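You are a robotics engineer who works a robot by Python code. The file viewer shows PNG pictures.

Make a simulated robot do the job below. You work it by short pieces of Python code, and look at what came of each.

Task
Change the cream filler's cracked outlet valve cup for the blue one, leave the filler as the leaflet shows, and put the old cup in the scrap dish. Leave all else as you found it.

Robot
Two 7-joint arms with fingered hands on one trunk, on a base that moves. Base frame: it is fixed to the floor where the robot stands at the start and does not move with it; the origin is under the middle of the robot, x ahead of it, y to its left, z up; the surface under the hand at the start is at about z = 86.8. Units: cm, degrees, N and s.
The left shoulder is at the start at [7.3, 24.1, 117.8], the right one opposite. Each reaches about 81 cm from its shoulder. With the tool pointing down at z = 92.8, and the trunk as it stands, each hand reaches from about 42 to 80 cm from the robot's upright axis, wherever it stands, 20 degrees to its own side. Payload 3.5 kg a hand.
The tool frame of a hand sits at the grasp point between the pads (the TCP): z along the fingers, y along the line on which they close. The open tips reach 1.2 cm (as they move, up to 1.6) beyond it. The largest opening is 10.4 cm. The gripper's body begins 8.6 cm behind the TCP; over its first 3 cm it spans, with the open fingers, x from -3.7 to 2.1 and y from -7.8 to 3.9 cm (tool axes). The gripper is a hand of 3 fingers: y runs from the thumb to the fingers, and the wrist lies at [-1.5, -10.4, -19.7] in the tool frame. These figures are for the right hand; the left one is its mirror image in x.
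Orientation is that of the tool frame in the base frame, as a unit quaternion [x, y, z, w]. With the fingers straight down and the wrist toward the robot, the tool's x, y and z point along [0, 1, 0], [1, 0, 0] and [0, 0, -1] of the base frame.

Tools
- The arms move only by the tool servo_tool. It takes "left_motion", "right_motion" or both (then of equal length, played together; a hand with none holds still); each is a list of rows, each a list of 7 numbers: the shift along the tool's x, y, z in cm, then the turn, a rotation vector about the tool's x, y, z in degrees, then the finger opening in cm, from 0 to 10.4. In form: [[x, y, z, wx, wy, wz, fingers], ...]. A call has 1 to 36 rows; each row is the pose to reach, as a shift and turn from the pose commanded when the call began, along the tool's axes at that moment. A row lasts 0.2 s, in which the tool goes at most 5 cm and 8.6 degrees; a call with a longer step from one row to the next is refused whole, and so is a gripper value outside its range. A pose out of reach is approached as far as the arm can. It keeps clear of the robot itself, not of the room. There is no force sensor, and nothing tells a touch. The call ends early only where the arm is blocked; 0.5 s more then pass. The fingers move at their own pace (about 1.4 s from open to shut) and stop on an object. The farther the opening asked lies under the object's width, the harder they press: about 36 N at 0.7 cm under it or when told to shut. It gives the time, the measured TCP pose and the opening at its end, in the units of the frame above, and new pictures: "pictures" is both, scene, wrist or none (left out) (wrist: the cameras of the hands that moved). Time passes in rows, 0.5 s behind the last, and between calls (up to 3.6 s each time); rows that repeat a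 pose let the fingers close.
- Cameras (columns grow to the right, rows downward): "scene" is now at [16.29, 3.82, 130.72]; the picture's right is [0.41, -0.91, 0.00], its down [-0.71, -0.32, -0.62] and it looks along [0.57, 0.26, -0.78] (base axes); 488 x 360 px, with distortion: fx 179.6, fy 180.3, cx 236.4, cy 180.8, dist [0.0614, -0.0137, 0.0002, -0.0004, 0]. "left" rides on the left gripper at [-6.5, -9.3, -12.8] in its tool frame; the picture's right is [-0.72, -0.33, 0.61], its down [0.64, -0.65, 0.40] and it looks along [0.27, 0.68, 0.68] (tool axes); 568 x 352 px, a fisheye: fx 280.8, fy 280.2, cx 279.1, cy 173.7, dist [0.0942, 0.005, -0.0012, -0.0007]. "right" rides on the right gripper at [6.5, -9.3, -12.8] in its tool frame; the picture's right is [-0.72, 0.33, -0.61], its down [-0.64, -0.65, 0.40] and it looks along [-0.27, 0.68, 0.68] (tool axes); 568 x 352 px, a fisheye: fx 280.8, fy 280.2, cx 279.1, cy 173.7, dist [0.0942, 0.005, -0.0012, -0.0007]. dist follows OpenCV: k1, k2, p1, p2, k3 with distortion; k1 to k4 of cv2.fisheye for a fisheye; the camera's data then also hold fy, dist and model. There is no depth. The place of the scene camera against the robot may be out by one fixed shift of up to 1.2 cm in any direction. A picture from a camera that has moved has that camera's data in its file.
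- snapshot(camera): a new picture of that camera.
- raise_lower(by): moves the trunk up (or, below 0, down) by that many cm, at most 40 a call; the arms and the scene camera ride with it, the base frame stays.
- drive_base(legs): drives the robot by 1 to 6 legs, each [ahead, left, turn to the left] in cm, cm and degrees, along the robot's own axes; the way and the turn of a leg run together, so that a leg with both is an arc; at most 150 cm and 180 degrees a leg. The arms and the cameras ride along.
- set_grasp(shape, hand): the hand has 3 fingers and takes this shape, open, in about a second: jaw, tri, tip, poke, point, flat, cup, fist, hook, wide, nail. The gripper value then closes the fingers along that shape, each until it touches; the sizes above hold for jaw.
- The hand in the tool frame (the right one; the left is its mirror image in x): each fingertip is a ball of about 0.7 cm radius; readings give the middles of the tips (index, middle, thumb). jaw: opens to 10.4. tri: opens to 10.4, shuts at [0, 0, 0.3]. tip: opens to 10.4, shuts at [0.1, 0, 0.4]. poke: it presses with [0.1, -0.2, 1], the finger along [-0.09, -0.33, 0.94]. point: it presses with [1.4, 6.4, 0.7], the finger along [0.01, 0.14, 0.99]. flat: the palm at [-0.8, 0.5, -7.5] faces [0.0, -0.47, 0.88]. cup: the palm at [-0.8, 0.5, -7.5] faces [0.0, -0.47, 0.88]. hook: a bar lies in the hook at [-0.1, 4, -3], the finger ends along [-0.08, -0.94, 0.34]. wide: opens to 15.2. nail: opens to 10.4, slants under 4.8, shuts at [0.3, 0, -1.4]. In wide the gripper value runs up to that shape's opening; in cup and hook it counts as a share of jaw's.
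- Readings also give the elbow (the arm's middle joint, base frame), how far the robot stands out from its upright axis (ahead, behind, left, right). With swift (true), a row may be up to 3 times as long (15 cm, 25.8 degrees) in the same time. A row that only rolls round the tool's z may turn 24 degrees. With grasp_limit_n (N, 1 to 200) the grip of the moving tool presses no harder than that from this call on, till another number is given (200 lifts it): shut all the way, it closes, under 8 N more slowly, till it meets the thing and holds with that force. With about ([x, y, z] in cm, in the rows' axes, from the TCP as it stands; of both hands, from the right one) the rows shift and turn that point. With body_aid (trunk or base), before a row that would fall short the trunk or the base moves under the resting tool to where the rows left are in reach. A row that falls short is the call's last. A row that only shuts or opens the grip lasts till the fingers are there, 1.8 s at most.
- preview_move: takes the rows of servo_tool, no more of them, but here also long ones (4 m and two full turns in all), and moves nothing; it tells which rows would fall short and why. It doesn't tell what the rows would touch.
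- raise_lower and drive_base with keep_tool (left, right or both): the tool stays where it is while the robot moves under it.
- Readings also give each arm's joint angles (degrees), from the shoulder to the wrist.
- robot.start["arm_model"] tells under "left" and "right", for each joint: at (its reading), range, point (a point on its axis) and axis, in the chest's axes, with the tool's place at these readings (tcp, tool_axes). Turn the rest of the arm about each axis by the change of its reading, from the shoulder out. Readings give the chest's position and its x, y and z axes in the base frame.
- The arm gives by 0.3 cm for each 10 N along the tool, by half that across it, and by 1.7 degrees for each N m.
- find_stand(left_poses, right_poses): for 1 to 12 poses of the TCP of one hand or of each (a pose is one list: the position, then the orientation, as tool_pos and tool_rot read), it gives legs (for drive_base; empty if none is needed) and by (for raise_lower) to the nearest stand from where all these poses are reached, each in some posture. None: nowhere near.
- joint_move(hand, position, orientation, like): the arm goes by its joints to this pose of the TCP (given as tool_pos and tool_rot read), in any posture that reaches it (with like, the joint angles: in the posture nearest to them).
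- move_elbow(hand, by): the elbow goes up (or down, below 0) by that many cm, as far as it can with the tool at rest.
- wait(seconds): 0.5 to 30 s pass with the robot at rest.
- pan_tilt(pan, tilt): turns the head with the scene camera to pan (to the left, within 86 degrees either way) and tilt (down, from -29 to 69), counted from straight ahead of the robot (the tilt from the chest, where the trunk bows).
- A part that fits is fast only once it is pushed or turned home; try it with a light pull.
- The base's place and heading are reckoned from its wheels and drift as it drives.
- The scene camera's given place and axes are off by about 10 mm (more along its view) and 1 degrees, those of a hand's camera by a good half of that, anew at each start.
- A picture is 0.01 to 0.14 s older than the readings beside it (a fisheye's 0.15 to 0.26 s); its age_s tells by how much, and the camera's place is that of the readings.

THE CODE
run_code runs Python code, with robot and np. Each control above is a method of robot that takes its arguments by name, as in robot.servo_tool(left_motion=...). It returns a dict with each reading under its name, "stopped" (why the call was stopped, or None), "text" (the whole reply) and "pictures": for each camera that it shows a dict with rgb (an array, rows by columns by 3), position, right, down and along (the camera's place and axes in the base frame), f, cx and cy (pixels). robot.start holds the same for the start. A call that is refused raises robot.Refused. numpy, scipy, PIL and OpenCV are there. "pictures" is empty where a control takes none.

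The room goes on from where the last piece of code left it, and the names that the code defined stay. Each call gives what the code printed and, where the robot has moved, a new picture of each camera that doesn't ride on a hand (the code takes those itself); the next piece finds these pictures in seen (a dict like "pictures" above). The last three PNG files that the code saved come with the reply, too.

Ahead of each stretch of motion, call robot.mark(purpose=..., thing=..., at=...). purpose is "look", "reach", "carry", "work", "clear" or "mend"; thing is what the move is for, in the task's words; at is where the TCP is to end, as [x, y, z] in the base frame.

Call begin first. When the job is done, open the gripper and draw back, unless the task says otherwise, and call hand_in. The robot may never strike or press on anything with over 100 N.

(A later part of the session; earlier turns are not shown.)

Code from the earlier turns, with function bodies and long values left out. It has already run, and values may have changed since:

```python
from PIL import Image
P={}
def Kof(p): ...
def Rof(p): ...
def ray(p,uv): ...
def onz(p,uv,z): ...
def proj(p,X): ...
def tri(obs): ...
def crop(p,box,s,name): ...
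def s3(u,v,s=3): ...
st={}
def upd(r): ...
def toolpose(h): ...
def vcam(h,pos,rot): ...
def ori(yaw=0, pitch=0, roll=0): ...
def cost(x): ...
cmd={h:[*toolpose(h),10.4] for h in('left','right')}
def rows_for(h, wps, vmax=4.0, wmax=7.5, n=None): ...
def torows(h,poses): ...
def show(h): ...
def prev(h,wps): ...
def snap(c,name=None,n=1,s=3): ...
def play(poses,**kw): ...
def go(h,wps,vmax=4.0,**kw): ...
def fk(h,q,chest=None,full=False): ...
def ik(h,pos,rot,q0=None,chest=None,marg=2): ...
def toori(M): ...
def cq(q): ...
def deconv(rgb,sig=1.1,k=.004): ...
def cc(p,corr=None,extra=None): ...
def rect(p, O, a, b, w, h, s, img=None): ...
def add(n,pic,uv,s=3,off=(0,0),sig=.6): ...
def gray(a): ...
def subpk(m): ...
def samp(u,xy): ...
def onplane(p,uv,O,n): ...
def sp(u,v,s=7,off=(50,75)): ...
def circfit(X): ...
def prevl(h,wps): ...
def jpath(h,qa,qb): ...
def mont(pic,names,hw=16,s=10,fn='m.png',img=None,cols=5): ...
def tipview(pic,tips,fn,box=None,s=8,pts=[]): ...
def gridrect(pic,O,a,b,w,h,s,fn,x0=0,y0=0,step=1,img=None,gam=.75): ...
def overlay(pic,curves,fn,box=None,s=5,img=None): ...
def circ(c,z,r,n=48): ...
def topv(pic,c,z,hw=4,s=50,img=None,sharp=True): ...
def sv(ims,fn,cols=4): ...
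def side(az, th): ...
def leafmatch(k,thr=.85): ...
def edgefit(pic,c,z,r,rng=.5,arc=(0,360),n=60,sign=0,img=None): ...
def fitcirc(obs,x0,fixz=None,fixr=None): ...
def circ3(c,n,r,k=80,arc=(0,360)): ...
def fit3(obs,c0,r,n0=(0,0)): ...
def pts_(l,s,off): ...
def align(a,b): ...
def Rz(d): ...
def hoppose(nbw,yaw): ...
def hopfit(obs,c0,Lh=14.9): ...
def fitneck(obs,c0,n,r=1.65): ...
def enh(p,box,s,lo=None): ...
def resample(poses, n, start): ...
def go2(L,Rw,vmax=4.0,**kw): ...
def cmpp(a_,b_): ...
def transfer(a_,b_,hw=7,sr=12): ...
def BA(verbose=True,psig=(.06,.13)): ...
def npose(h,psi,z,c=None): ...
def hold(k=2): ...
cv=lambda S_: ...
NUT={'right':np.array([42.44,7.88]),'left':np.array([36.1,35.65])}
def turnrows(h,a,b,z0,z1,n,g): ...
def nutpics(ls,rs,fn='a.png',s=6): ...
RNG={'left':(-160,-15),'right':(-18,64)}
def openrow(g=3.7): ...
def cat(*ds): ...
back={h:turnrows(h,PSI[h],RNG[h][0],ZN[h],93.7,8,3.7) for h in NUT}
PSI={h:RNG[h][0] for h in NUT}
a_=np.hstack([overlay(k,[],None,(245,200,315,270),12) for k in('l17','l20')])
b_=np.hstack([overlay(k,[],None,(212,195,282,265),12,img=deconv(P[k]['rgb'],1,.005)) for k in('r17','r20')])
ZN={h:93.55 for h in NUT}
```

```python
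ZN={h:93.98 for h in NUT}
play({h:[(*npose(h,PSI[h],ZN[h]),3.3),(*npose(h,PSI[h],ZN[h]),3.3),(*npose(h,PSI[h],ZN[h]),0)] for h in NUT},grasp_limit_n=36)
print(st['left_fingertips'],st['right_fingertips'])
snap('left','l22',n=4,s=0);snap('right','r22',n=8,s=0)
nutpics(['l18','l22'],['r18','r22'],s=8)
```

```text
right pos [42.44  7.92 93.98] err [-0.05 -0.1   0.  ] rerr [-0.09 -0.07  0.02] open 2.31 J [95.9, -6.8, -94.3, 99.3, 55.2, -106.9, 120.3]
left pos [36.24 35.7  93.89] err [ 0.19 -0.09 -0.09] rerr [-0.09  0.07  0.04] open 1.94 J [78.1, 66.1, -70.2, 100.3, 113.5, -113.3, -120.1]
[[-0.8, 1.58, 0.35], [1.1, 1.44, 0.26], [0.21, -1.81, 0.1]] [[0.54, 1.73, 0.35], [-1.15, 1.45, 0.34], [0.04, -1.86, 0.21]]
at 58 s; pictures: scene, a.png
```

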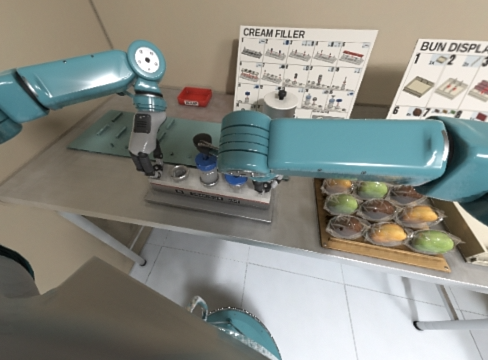

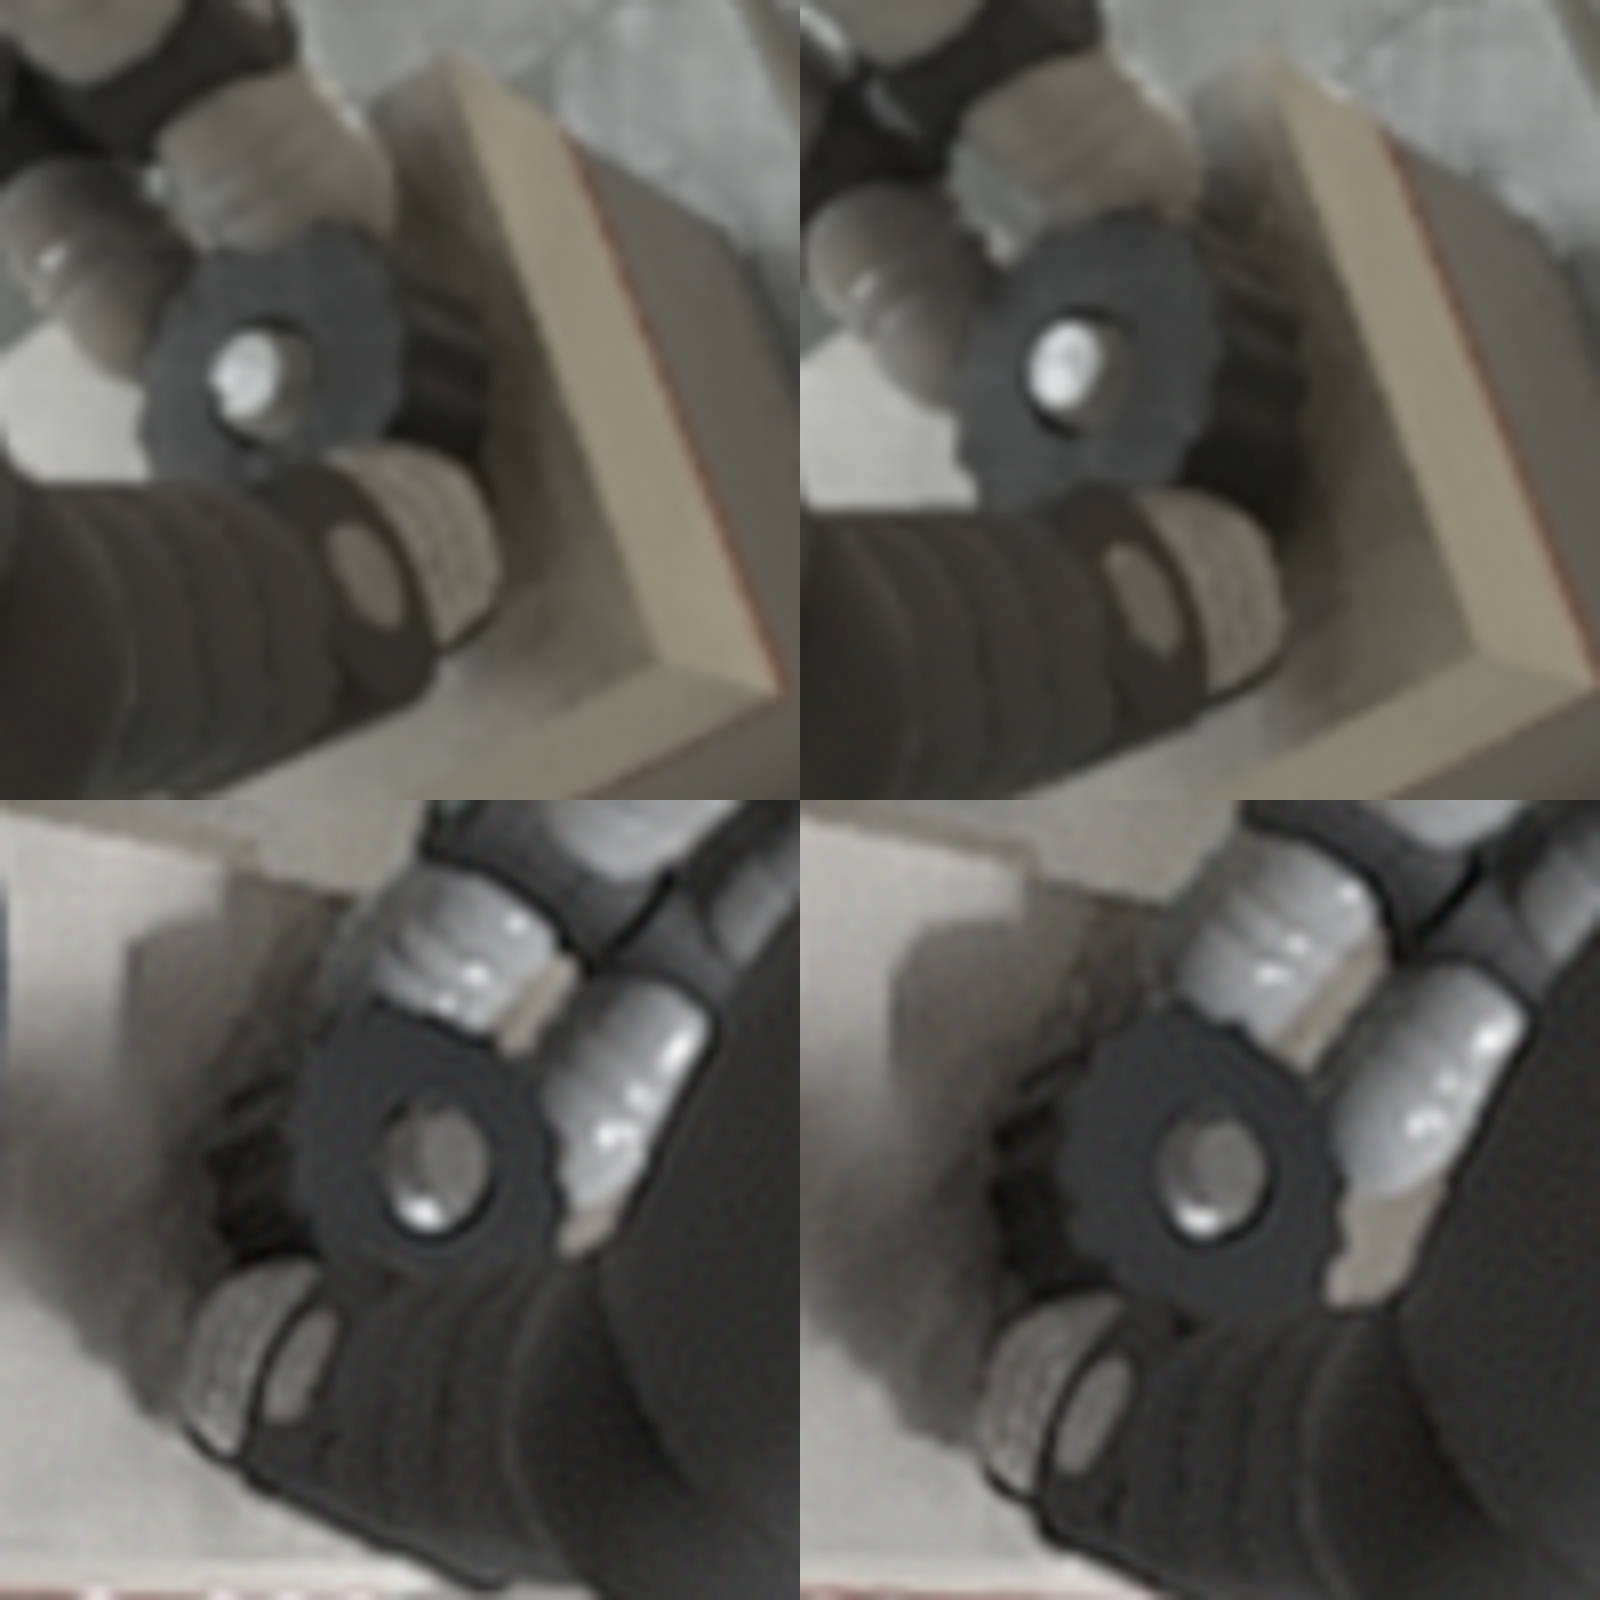

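```python
play({h:turnrows(h,PSI[h],PSI[h]+30,ZN[h],ZN[h]+.02,4,0)+[(*npose(h,PSI[h]+30,ZN[h]+.02),0)] for h in NUT})
for h in NUT:PSI[h]+=30;ZN[h]+=.02
print(st['left_fingertips'],st['right_fingertips'])
snap('left','l23',n=8,s=0);snap('right','r23',n=16,s=0)
def nutv(k,h,z=93.85,hw=2.3,s=100):
    im=topv(k,NUT[h],z,hw=hw,s=s);return im
sv([nutv(k,'left') for k in('l17','l20','l22','l23')]+[nutv(k,'right') for k in('r17','r20','r22','r23')],'a.png')
```

```text
right pos [42.49  7.59 94.01] err [ 0.08 -0.44  0.01] rerr [-0.57  0.02 -0.23] open 1.44 J [98.8, 3.5, -96.4, 110.1, 50.9, -88.7, 97.3]
left pos [36.04 35.75 93.95] err [ 0.05  0.   -0.05] rerr [ 0.25  0.03 -0.24] open 1.77 J [74.8, 74.3, -67.5, 101.6, 119.7, -99.0, -101.0]
[[-0.83, 1.43, 0.33], [1.1, 1.44, 0.26], [0.21, -1.81, 0.1]] [[1.47, 1.48, 0.27], [-1.1, 1.15, 0.2], [-0.57, -1.42, 0.12]]
at 59 s; pictures: scene, a.png
```

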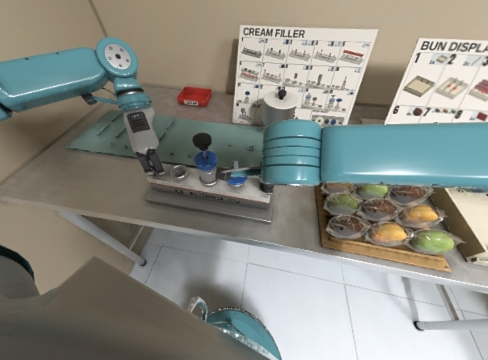

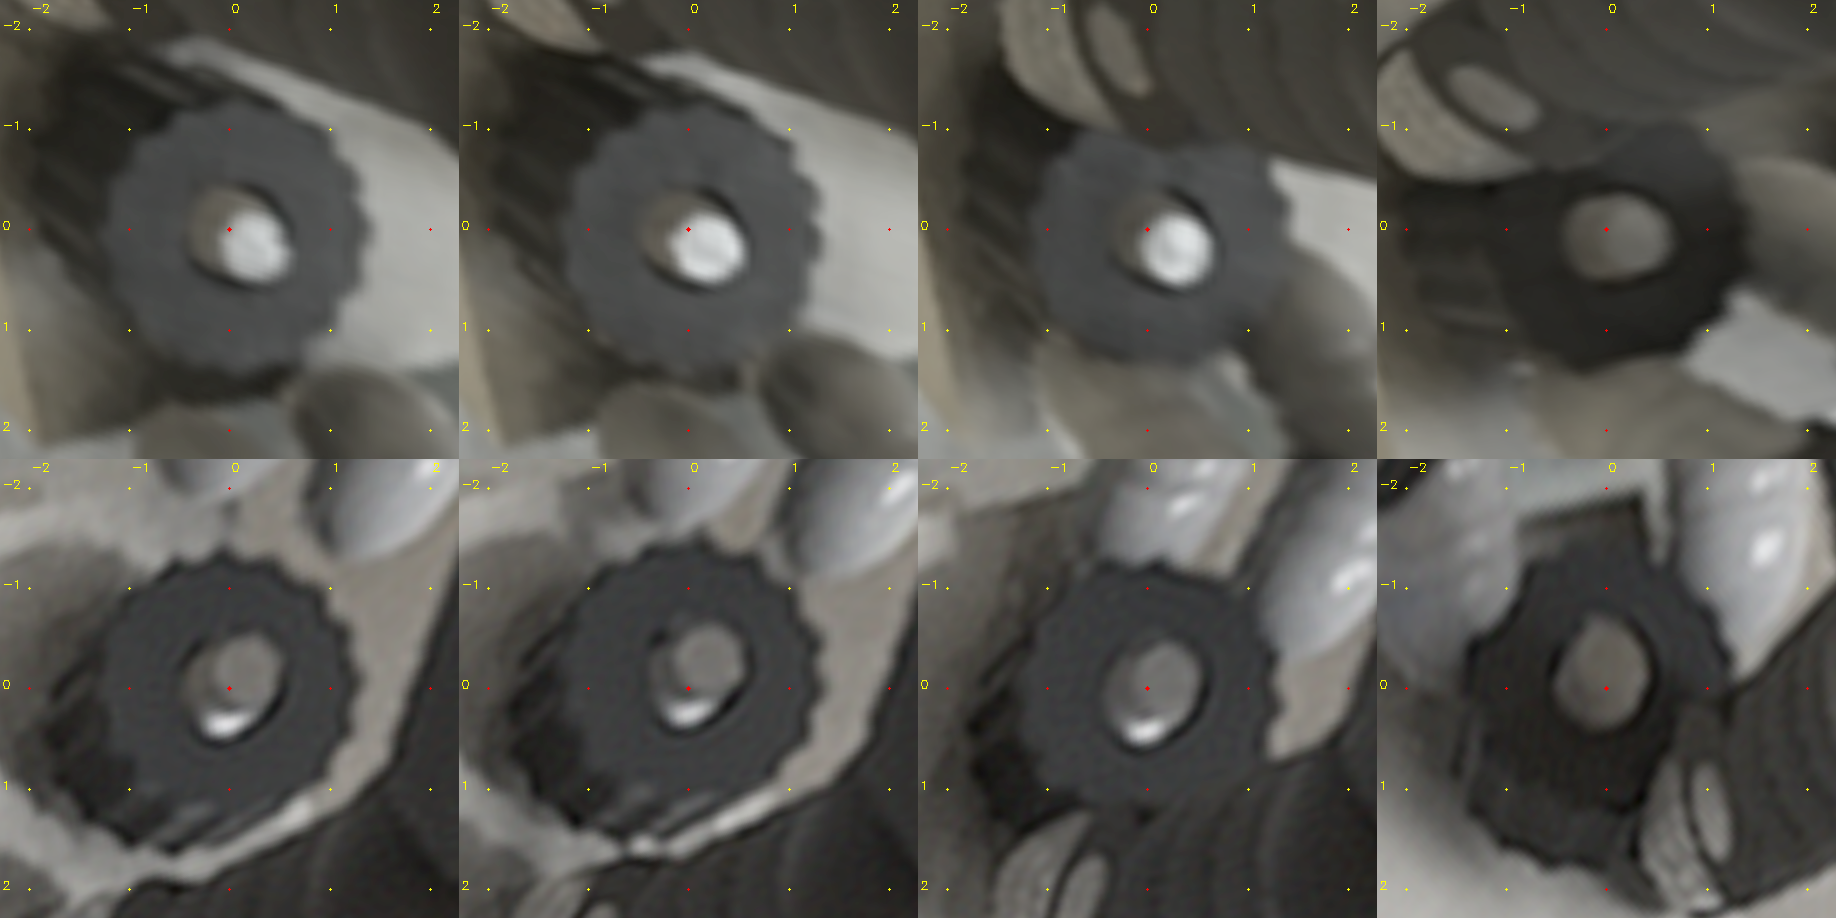

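```python
import time; t0=time.time()
TURN={'left':145+30,'right':82+30}
end={'left':-15,'right':55}
play({h:turnrows(h,PSI[h],end[h],ZN[h],ZN[h]+.05,8,0) for h in NUT},grasp_limit_n=14)
print(st['left_fingertips'],st['right_fingertips'])
for h in NUT: TURN[h]+=end[h]-PSI[h];PSI[h]=end[h];ZN[h]+=.05
def backrows(n=7,g=3.6): return {h:[(cmd[h][0],cmd[h][1],g)]+turnrows(h,PSI[h],RNG[h][0],ZN[h],ZN[h],n,g)+[(*npose(h,RNG[h][0],ZN[h]),g)] for h in NUT}
def stroke(dz,n=10):
    b=backrows()
    f={h:[(*npose(h,RNG[h][0],ZN[h]),0)]+turnrows(h,RNG[h][0],RNG[h][1],ZN[h],ZN[h]+dz[h],n,0) for h in NUT}
    play(cat(b,f))
    for h in NUT: TURN[h]+=RNG[h][1]-RNG[h][0];PSI[h]=RNG[h][1];ZN[h]+=dz[h]
    print(st['left_fingertips'],st['right_fingertips'])
stroke({'left':.05,'right':.03})
b=backrows();play({h:b[h]+[b[h][-1]] for h in NUT});PSI={h:RNG[h][0] for h in NUT}
snap('left','l24',n=8,s=0);snap('right','r24',n=16,s=0);print(TURN,ZN,time.time()-t0)
sv([nutv(k,'left',s=130) for k in('l17','l20','l24')]+[nutv(k,'right',s=130) for k in('r17','r20','r24')],'a.png',3)
```

```text
right pos [42.92  7.67 94.08] err [ 0.6  -0.3   0.03] rerr [-0.39 -0.48 -0.38] open 2.05 J [100.6, 15.4, -98.3, 110.5, 60.3, -56.1, 50.9]
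left pos [36.27 35.65 93.92] err [ 0.21  0.14 -0.13] rerr [-0.09 -0.07 -0.21] open 2.12 J [65.8, 105.7, -70.9, 140.9, 65.6, -42.0, 33.0]
[[-0.55, 1.47, 0.34], [1.1, 1.44, 0.26], [0.16, -1.99, 0.14]] [[0.61, 2.05, 0.39], [-1.1, 1.15, 0.2], [0.17, -1.63, 0.32]]
right pos [42.39  8.13 94.19] err [0.08 0.18 0.11] rerr [ 0.    0.   -0.02] open 2.09 J [100.4, 16.2, -98.5, 108.2, 67.5, -50.4, 37.1]
left pos [36.07 35.71 94.04] err [ 0.01  0.2  -0.06] rerr [-0.2 -0.3  0.3] open 1.86 J [64.7, 105.8, -70.2, 141.2, 64.6, -41.7, 34.3]
[[-0.68, 1.64, 0.35], [1.08, 1.47, 0.36], [-0.01, -1.87, 0.3]] [[0.61, 1.81, 0.42], [-1.05, 1.64, 0.32], [0.0, -1.77, 0.32]]
right pos [42.63  7.99 93.97] err [ 0.14 -0.03 -0.11] rerr [-0.09 -0.07 -0.39] open 3.56 J [96.9, -6.9, -94.9, 99.0, 56.2, -106.3, 121.0]
left pos [36.1  35.71 94.12] err [ 0.05 -0.08  0.02] rerr [-0.23 -0.12  0.04] open 3.42 J [76.8, 66.2, -67.9, 100.8, 113.4, -114.0, -119.6]
{'left': 435, 'right': 237} {'right': 94.08, 'left': 94.1} 49.04021883010864
at 72 s; pictures: scene, a.png
```

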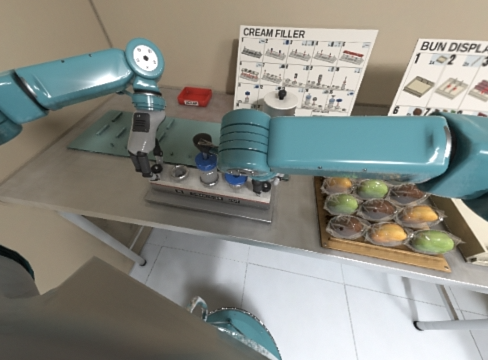

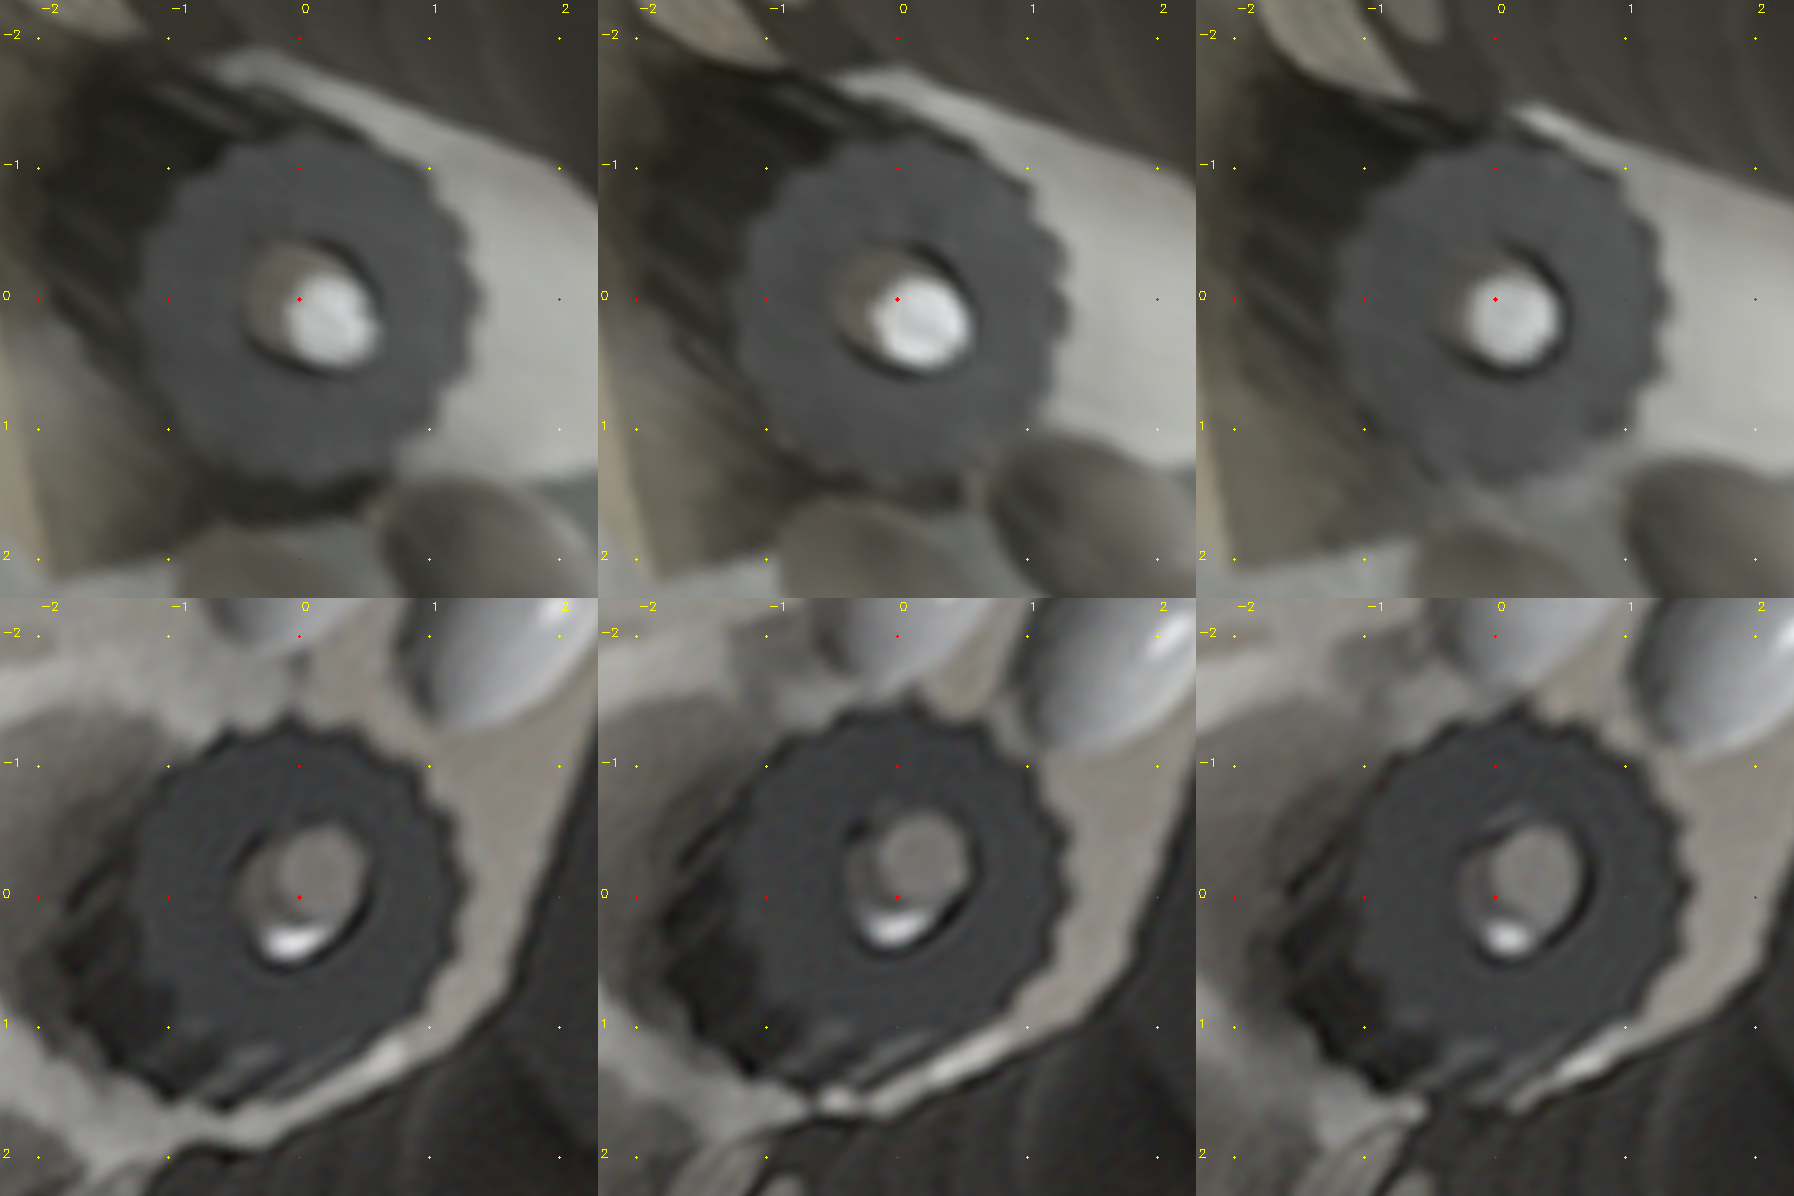

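```python
ZN={'left':94.12,'right':94.08}
def fwd(hs,pull=.4,n=9):
    f={}
    for h in hs:
        a,b=RNG[h];dz=(b-a)/360*.125
        f[h]=[(*npose(h,a,ZN[h]),0)]+turnrows(h,a,b,ZN[h],ZN[h]+dz+pull,n,0)
        TURN[h]+=b-a;PSI[h]=b;ZN[h]+=dz
    return f
f=fwd(NUT);play({h:f[h]+[f[h][-1]] for h in f})
snap('left','l25',n=6,s=0);snap('right','r25',n=12,s=0);print(TURN,ZN)
nutpics(['l19','l25'],['r19','r25'],s=8)
```

```text
right pos [42.51  7.94 94.16] err [ 0.2  -0.01 -0.35] rerr [ 0.12 -0.5   0.23] open 1.89 J [100.7, 16.4, -98.1, 108.7, 67.2, -50.6, 37.1]
left pos [36.07 35.53 94.33] err [ 0.01  0.02 -0.24] rerr [-0.27 -0.21  0.21] open 1.8 J [65.8, 106.2, -70.0, 141.4, 66.3, -42.4, 33.2]
{'left': 580, 'right': 319} {'left': 94.17034722222223, 'right': 94.10847222222222}
at 74 s; pictures: scene, a.png
```

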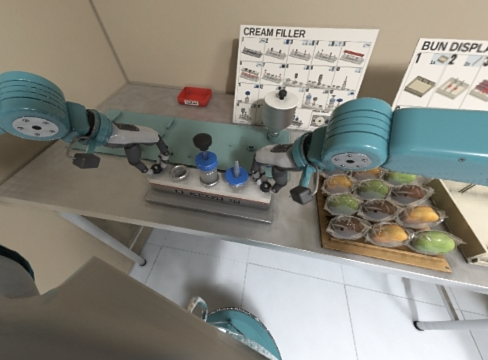

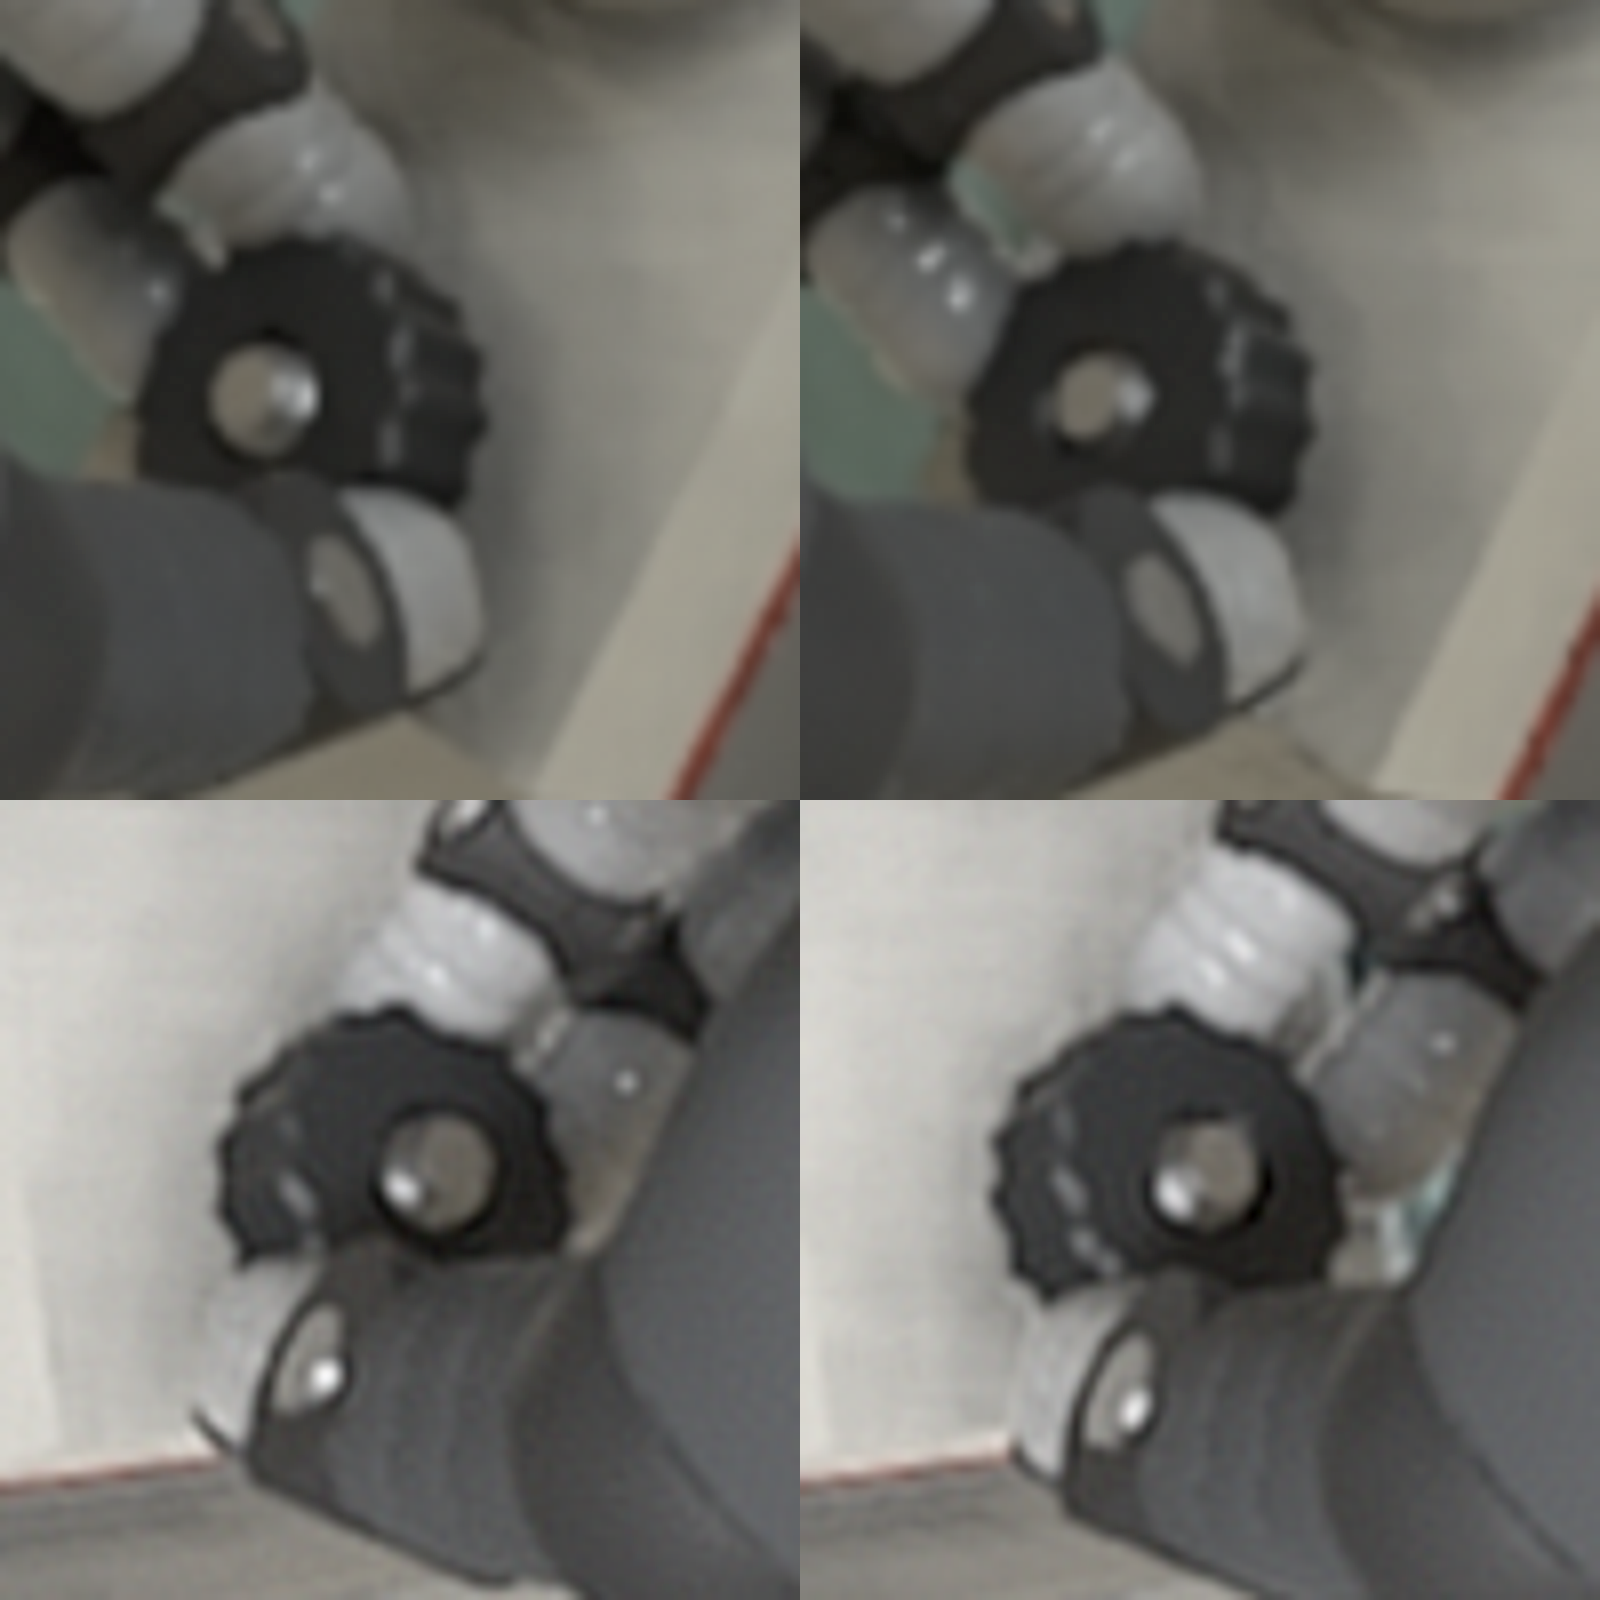

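```python
def backr(hs,n=7,g=3.6):
    return {h:[(cmd[h][0],cmd[h][1],g)]+turnrows(h,PSI[h],RNG[h][0],cmd[h][0][2]-.1,ZN[h],n,g)+[(*npose(h,RNG[h][0],ZN[h]),g)] for h in hs}
def loop(hs,k,pull=.45):
    L_,R_=[],[]
    for i in range(k):
        b=backr(hs);f=fwd(hs,pull);play(cat(b,f))
        er={h:st[h+'_tool_pos'][2]-cmd[h][0][2] for h in hs};print(TURN,er)
        for h in hs:
            nm=f'{h[0]}n{TURN[h]}';snap(h,nm,n=4 if h=='left' else 8,s=0);(L_ if h=='left' else R_).append(nm)
        if max(er.values())>-.14: break
    return L_,R_
L_,R_=loop(['left','right'],3);nutpics(L_,R_)
```

```text
left pos [36.31 35.55 94.53] err [ 0.25  0.04 -0.14] rerr [ 0.07 -0.09  0.21] open 1.8 J [64.9, 105.5, -69.7, 141.2, 65.3, -42.6, 33.9]
right pos [42.48  7.91 94.38] err [ 0.17 -0.04 -0.21] rerr [-0.14 -0.09  0.12] open 1.99 J [101.1, 16.2, -98.9, 108.2, 67.9, -49.8, 37.1]
{'left': 725, 'right': 401} {'left': np.float64(-0.14069444444446333), 'right': np.float64(-0.2069444444444457)}
left pos [36.26 35.67 94.45] err [ 0.2   0.16 -0.27] rerr [0.25 0.05 0.37] open 1.68 J [63.2, 106.4, -67.3, 141.5, 66.3, -42.4, 33.9]
right pos [42.46  7.96 94.42] err [ 0.15  0.01 -0.2 ] rerr [-0.03 -0.11 -0.13] open 1.9 J [98.5, 16.6, -95.2, 108.5, 67.2, -53.4, 35.8]
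{'left': 870, 'right': 483} {'left': np.float64(-0.27104166666669016), 'right': np.float64(-0.19541666666665947)}
left pos [36.25 35.56 94.59] err [ 0.19  0.05 -0.18] rerr [-0.14  0.18  0.05] open 1.87 J [65.9, 105.6, -70.4, 141.0, 66.0, -42.8, 33.1]
right pos [42.45  8.18 94.3 ] err [ 0.14  0.23 -0.34] rerr [ 0.22 -0.05  0.12] open 1.64 J [97.9, 16.6, -95.9, 108.3, 66.4, -52.3, 35.9]
{'left': 1015, 'right': 565} {'left': np.float64(-0.18138888888891813), 'right': np.float64(-0.343888888888884)}
at 94 s; pictures: scene, a.png
```

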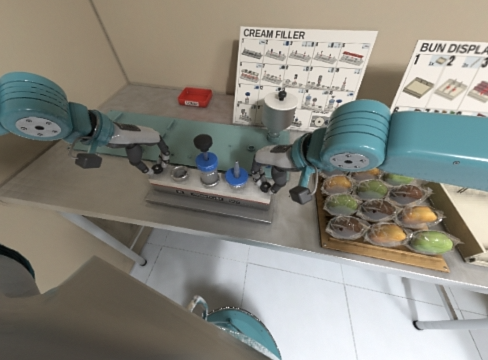

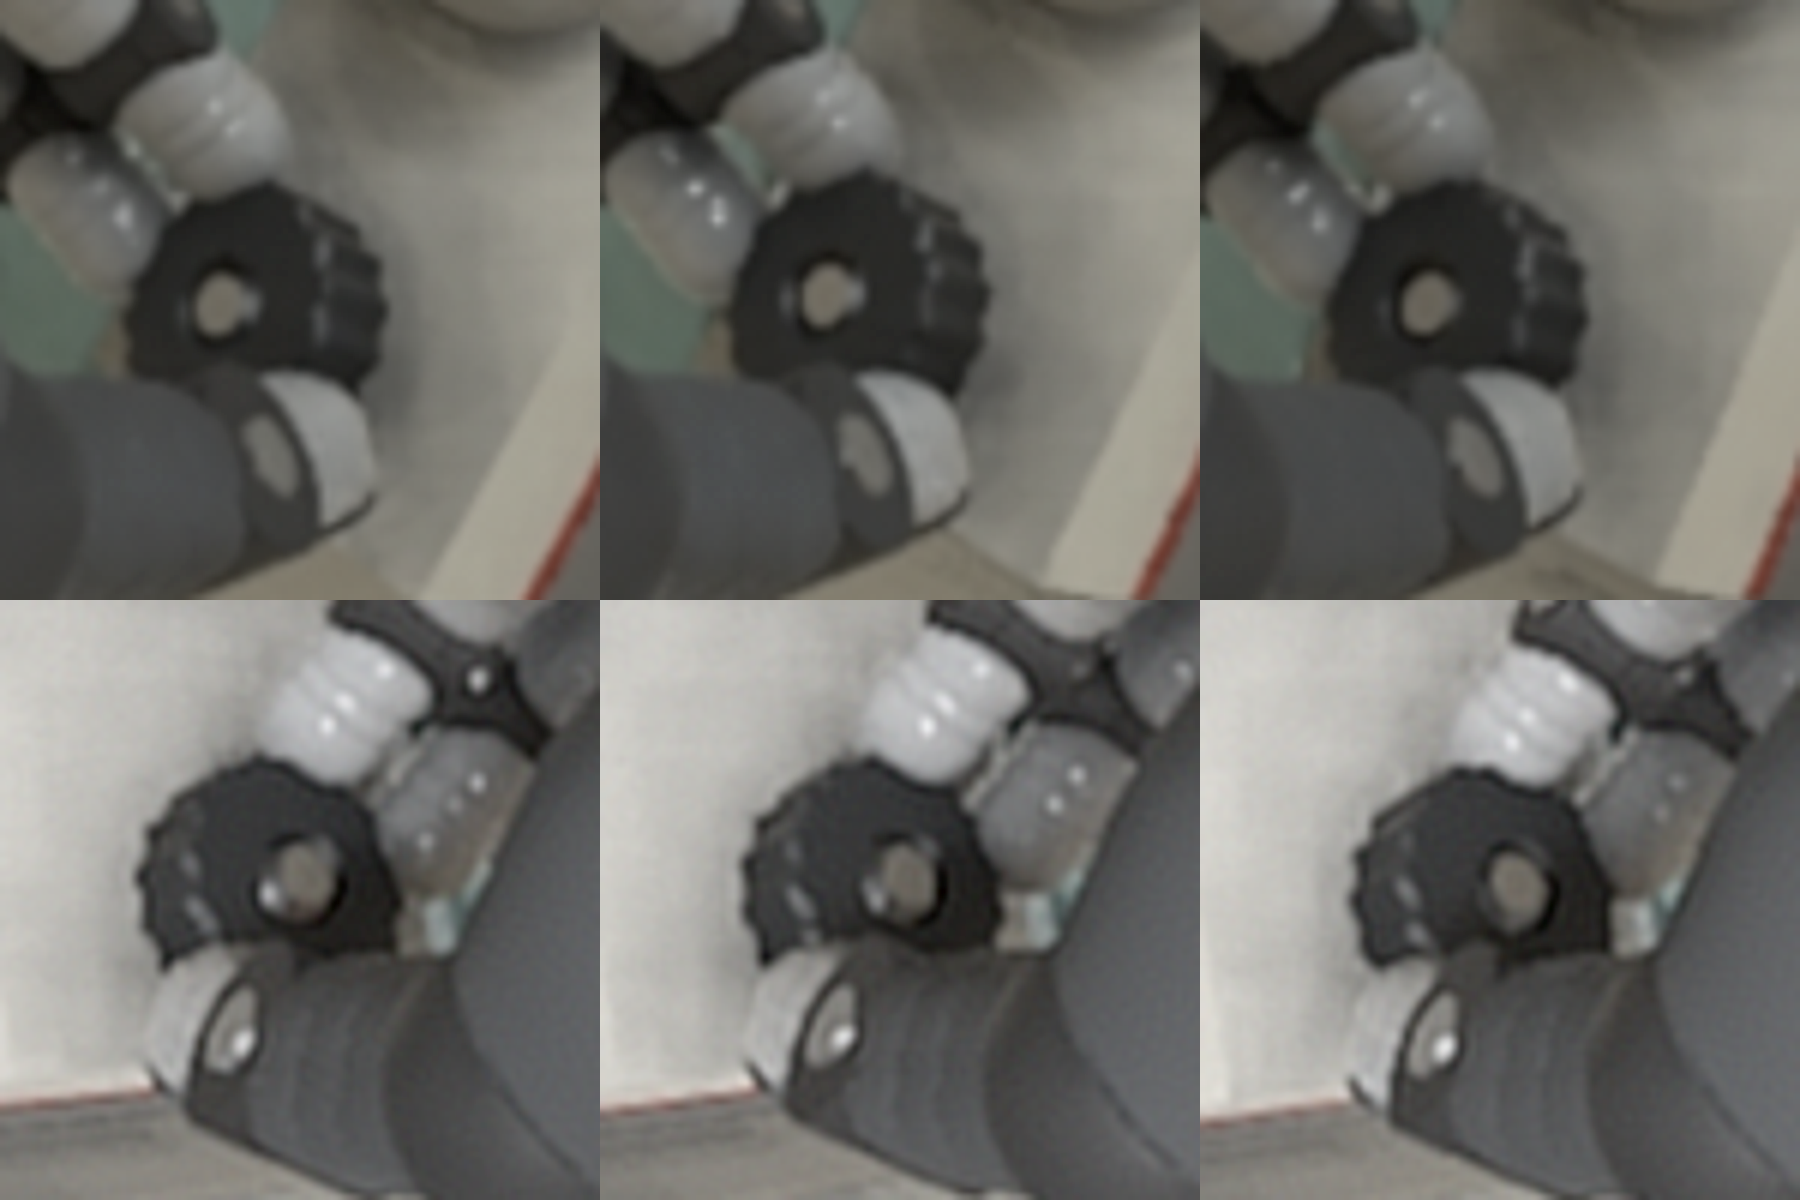

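```python
b=backr(NUT);play({h:b[h]+[b[h][-1]] for h in NUT});PSI={h:RNG[h][0] for h in NUT}
snap('left','l26',n=8,s=0);snap('right','r26',n=16,s=0);print(TURN,ZN)
sv([nutv(k,'left',s=130) for k in('l17','l24','l26')]+[nutv(k,'right',s=130) for k in('r17','r24','r26')],'a.png',3)
```

```text
right pos [42.57  8.03 94.24] err [0.08 0.01 0.05] rerr [ 0.23 -0.12 -0.23] open 3.54 J [95.1, -6.6, -93.0, 99.4, 54.3, -108.1, 119.8]
left pos [36.07 35.79 94.32] err [ 0.02 -0.   -0.  ] rerr [-0.09  0.07 -0.05] open 3.59 J [78.1, 66.3, -69.1, 100.6, 113.9, -114.1, -119.6]
{'left': 1015, 'right': 565} {'left': 94.32138888888892, 'right': 94.19388888888888}
at 97 s; pictures: scene, a.png
```

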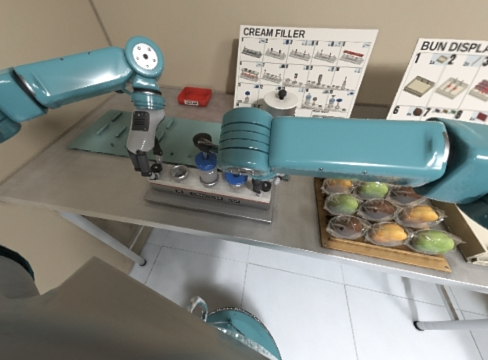

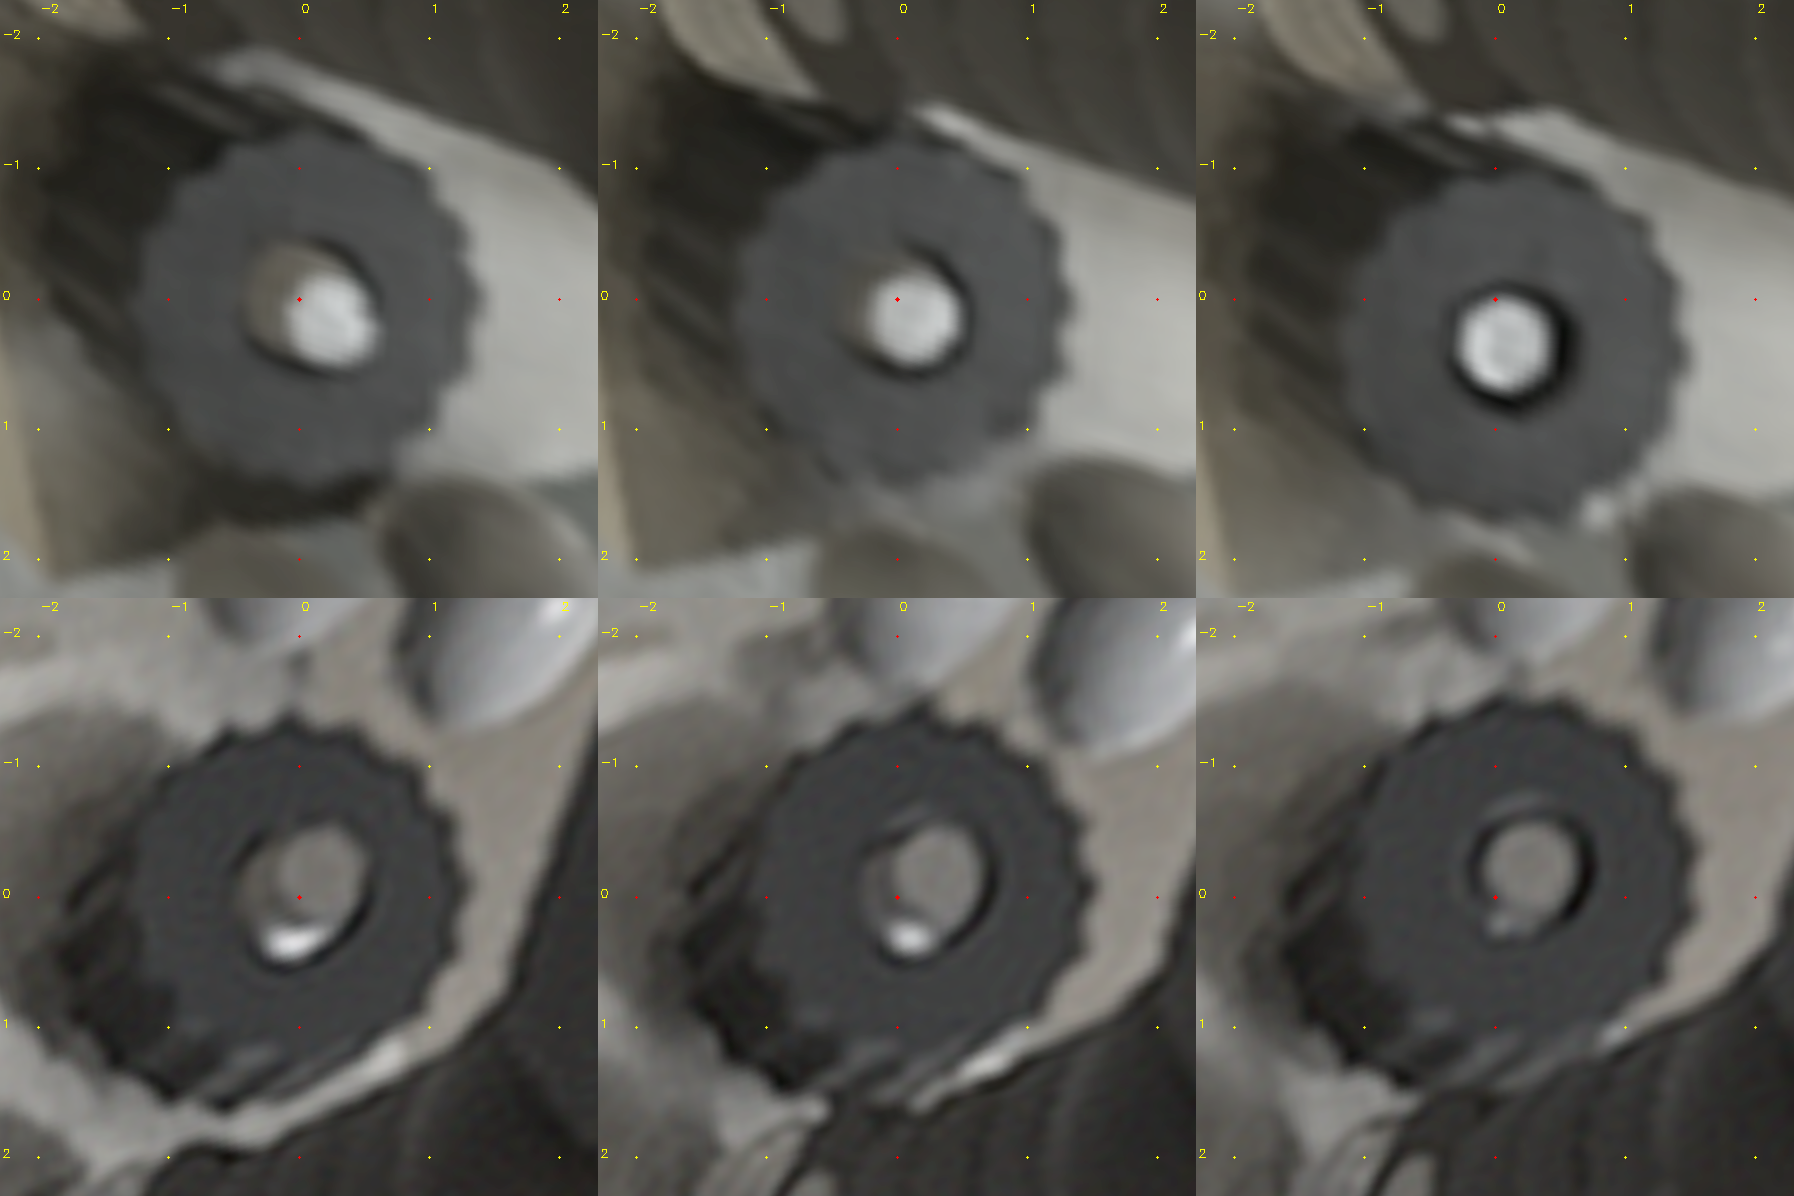

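```python
TH=np.array([0,-2.55,.3]) # thumb tip at opening 3.6
print(st['left_fingertips'],st['right_fingertips'])
def orbit(h,k,z0,sgn=1,rad=1.8,per=12,g=3.6):
    r=ori(PSI[h]);a0=np.radians(PSI[h]+180);out=[];off=r.apply(TH);off[2]=0
    for i in range(int(round(k*per))+1):
        a=a0+sgn*2*np.pi*i/per;z=z0+sgn*.175*i/per
        out.append((np.array([NUT[h][0]+rad*np.cos(a),NUT[h][1]+rad*np.sin(a),z])-off,r,g))
    return out
o_={h:orbit(h,2,ZN[h]-.1) for h in NUT}
for h in NUT: ZN[h]+=.35
play({h:o_[h]+[(*npose(h,PSI[h],ZN[h]),3.6)]*2 for h in NUT})
snap('left','l27',n=8,s=0);snap('right','r27',n=16,s=0);print(ZN)
sv([nutv(k,'left',s=130,z=94.12) for k in('l17','l26','l27')]+[nutv(k,'right',s=130,z=94.12) for k in('r17','r26','r27')],'a.png',3)
```

```text
[[-0.53, 2.48, 0.35], [1.09, 2.55, 0.45], [0.11, -2.62, 0.27]] [[0.58, 2.51, 0.41], [-1.09, 2.66, 0.42], [-0.07, -2.58, 0.25]]
right pos [42.58  8.08 94.58] err [0.09 0.06 0.04] rerr [ 0.07 -0.09  0.02] open 3.53 J [98.0, -6.8, -95.2, 99.2, 57.3, -105.5, 121.1]
left pos [36.15 35.77 94.7 ] err [ 0.1  -0.02  0.03] rerr [-0.03  0.16  0.2 ] open 3.56 J [80.8, 66.5, -72.7, 100.5, 114.7, -113.2, -119.9]
{'left': 94.67138888888891, 'right': 94.54388888888887}
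at 103 s; pictures: scene, a.png
```

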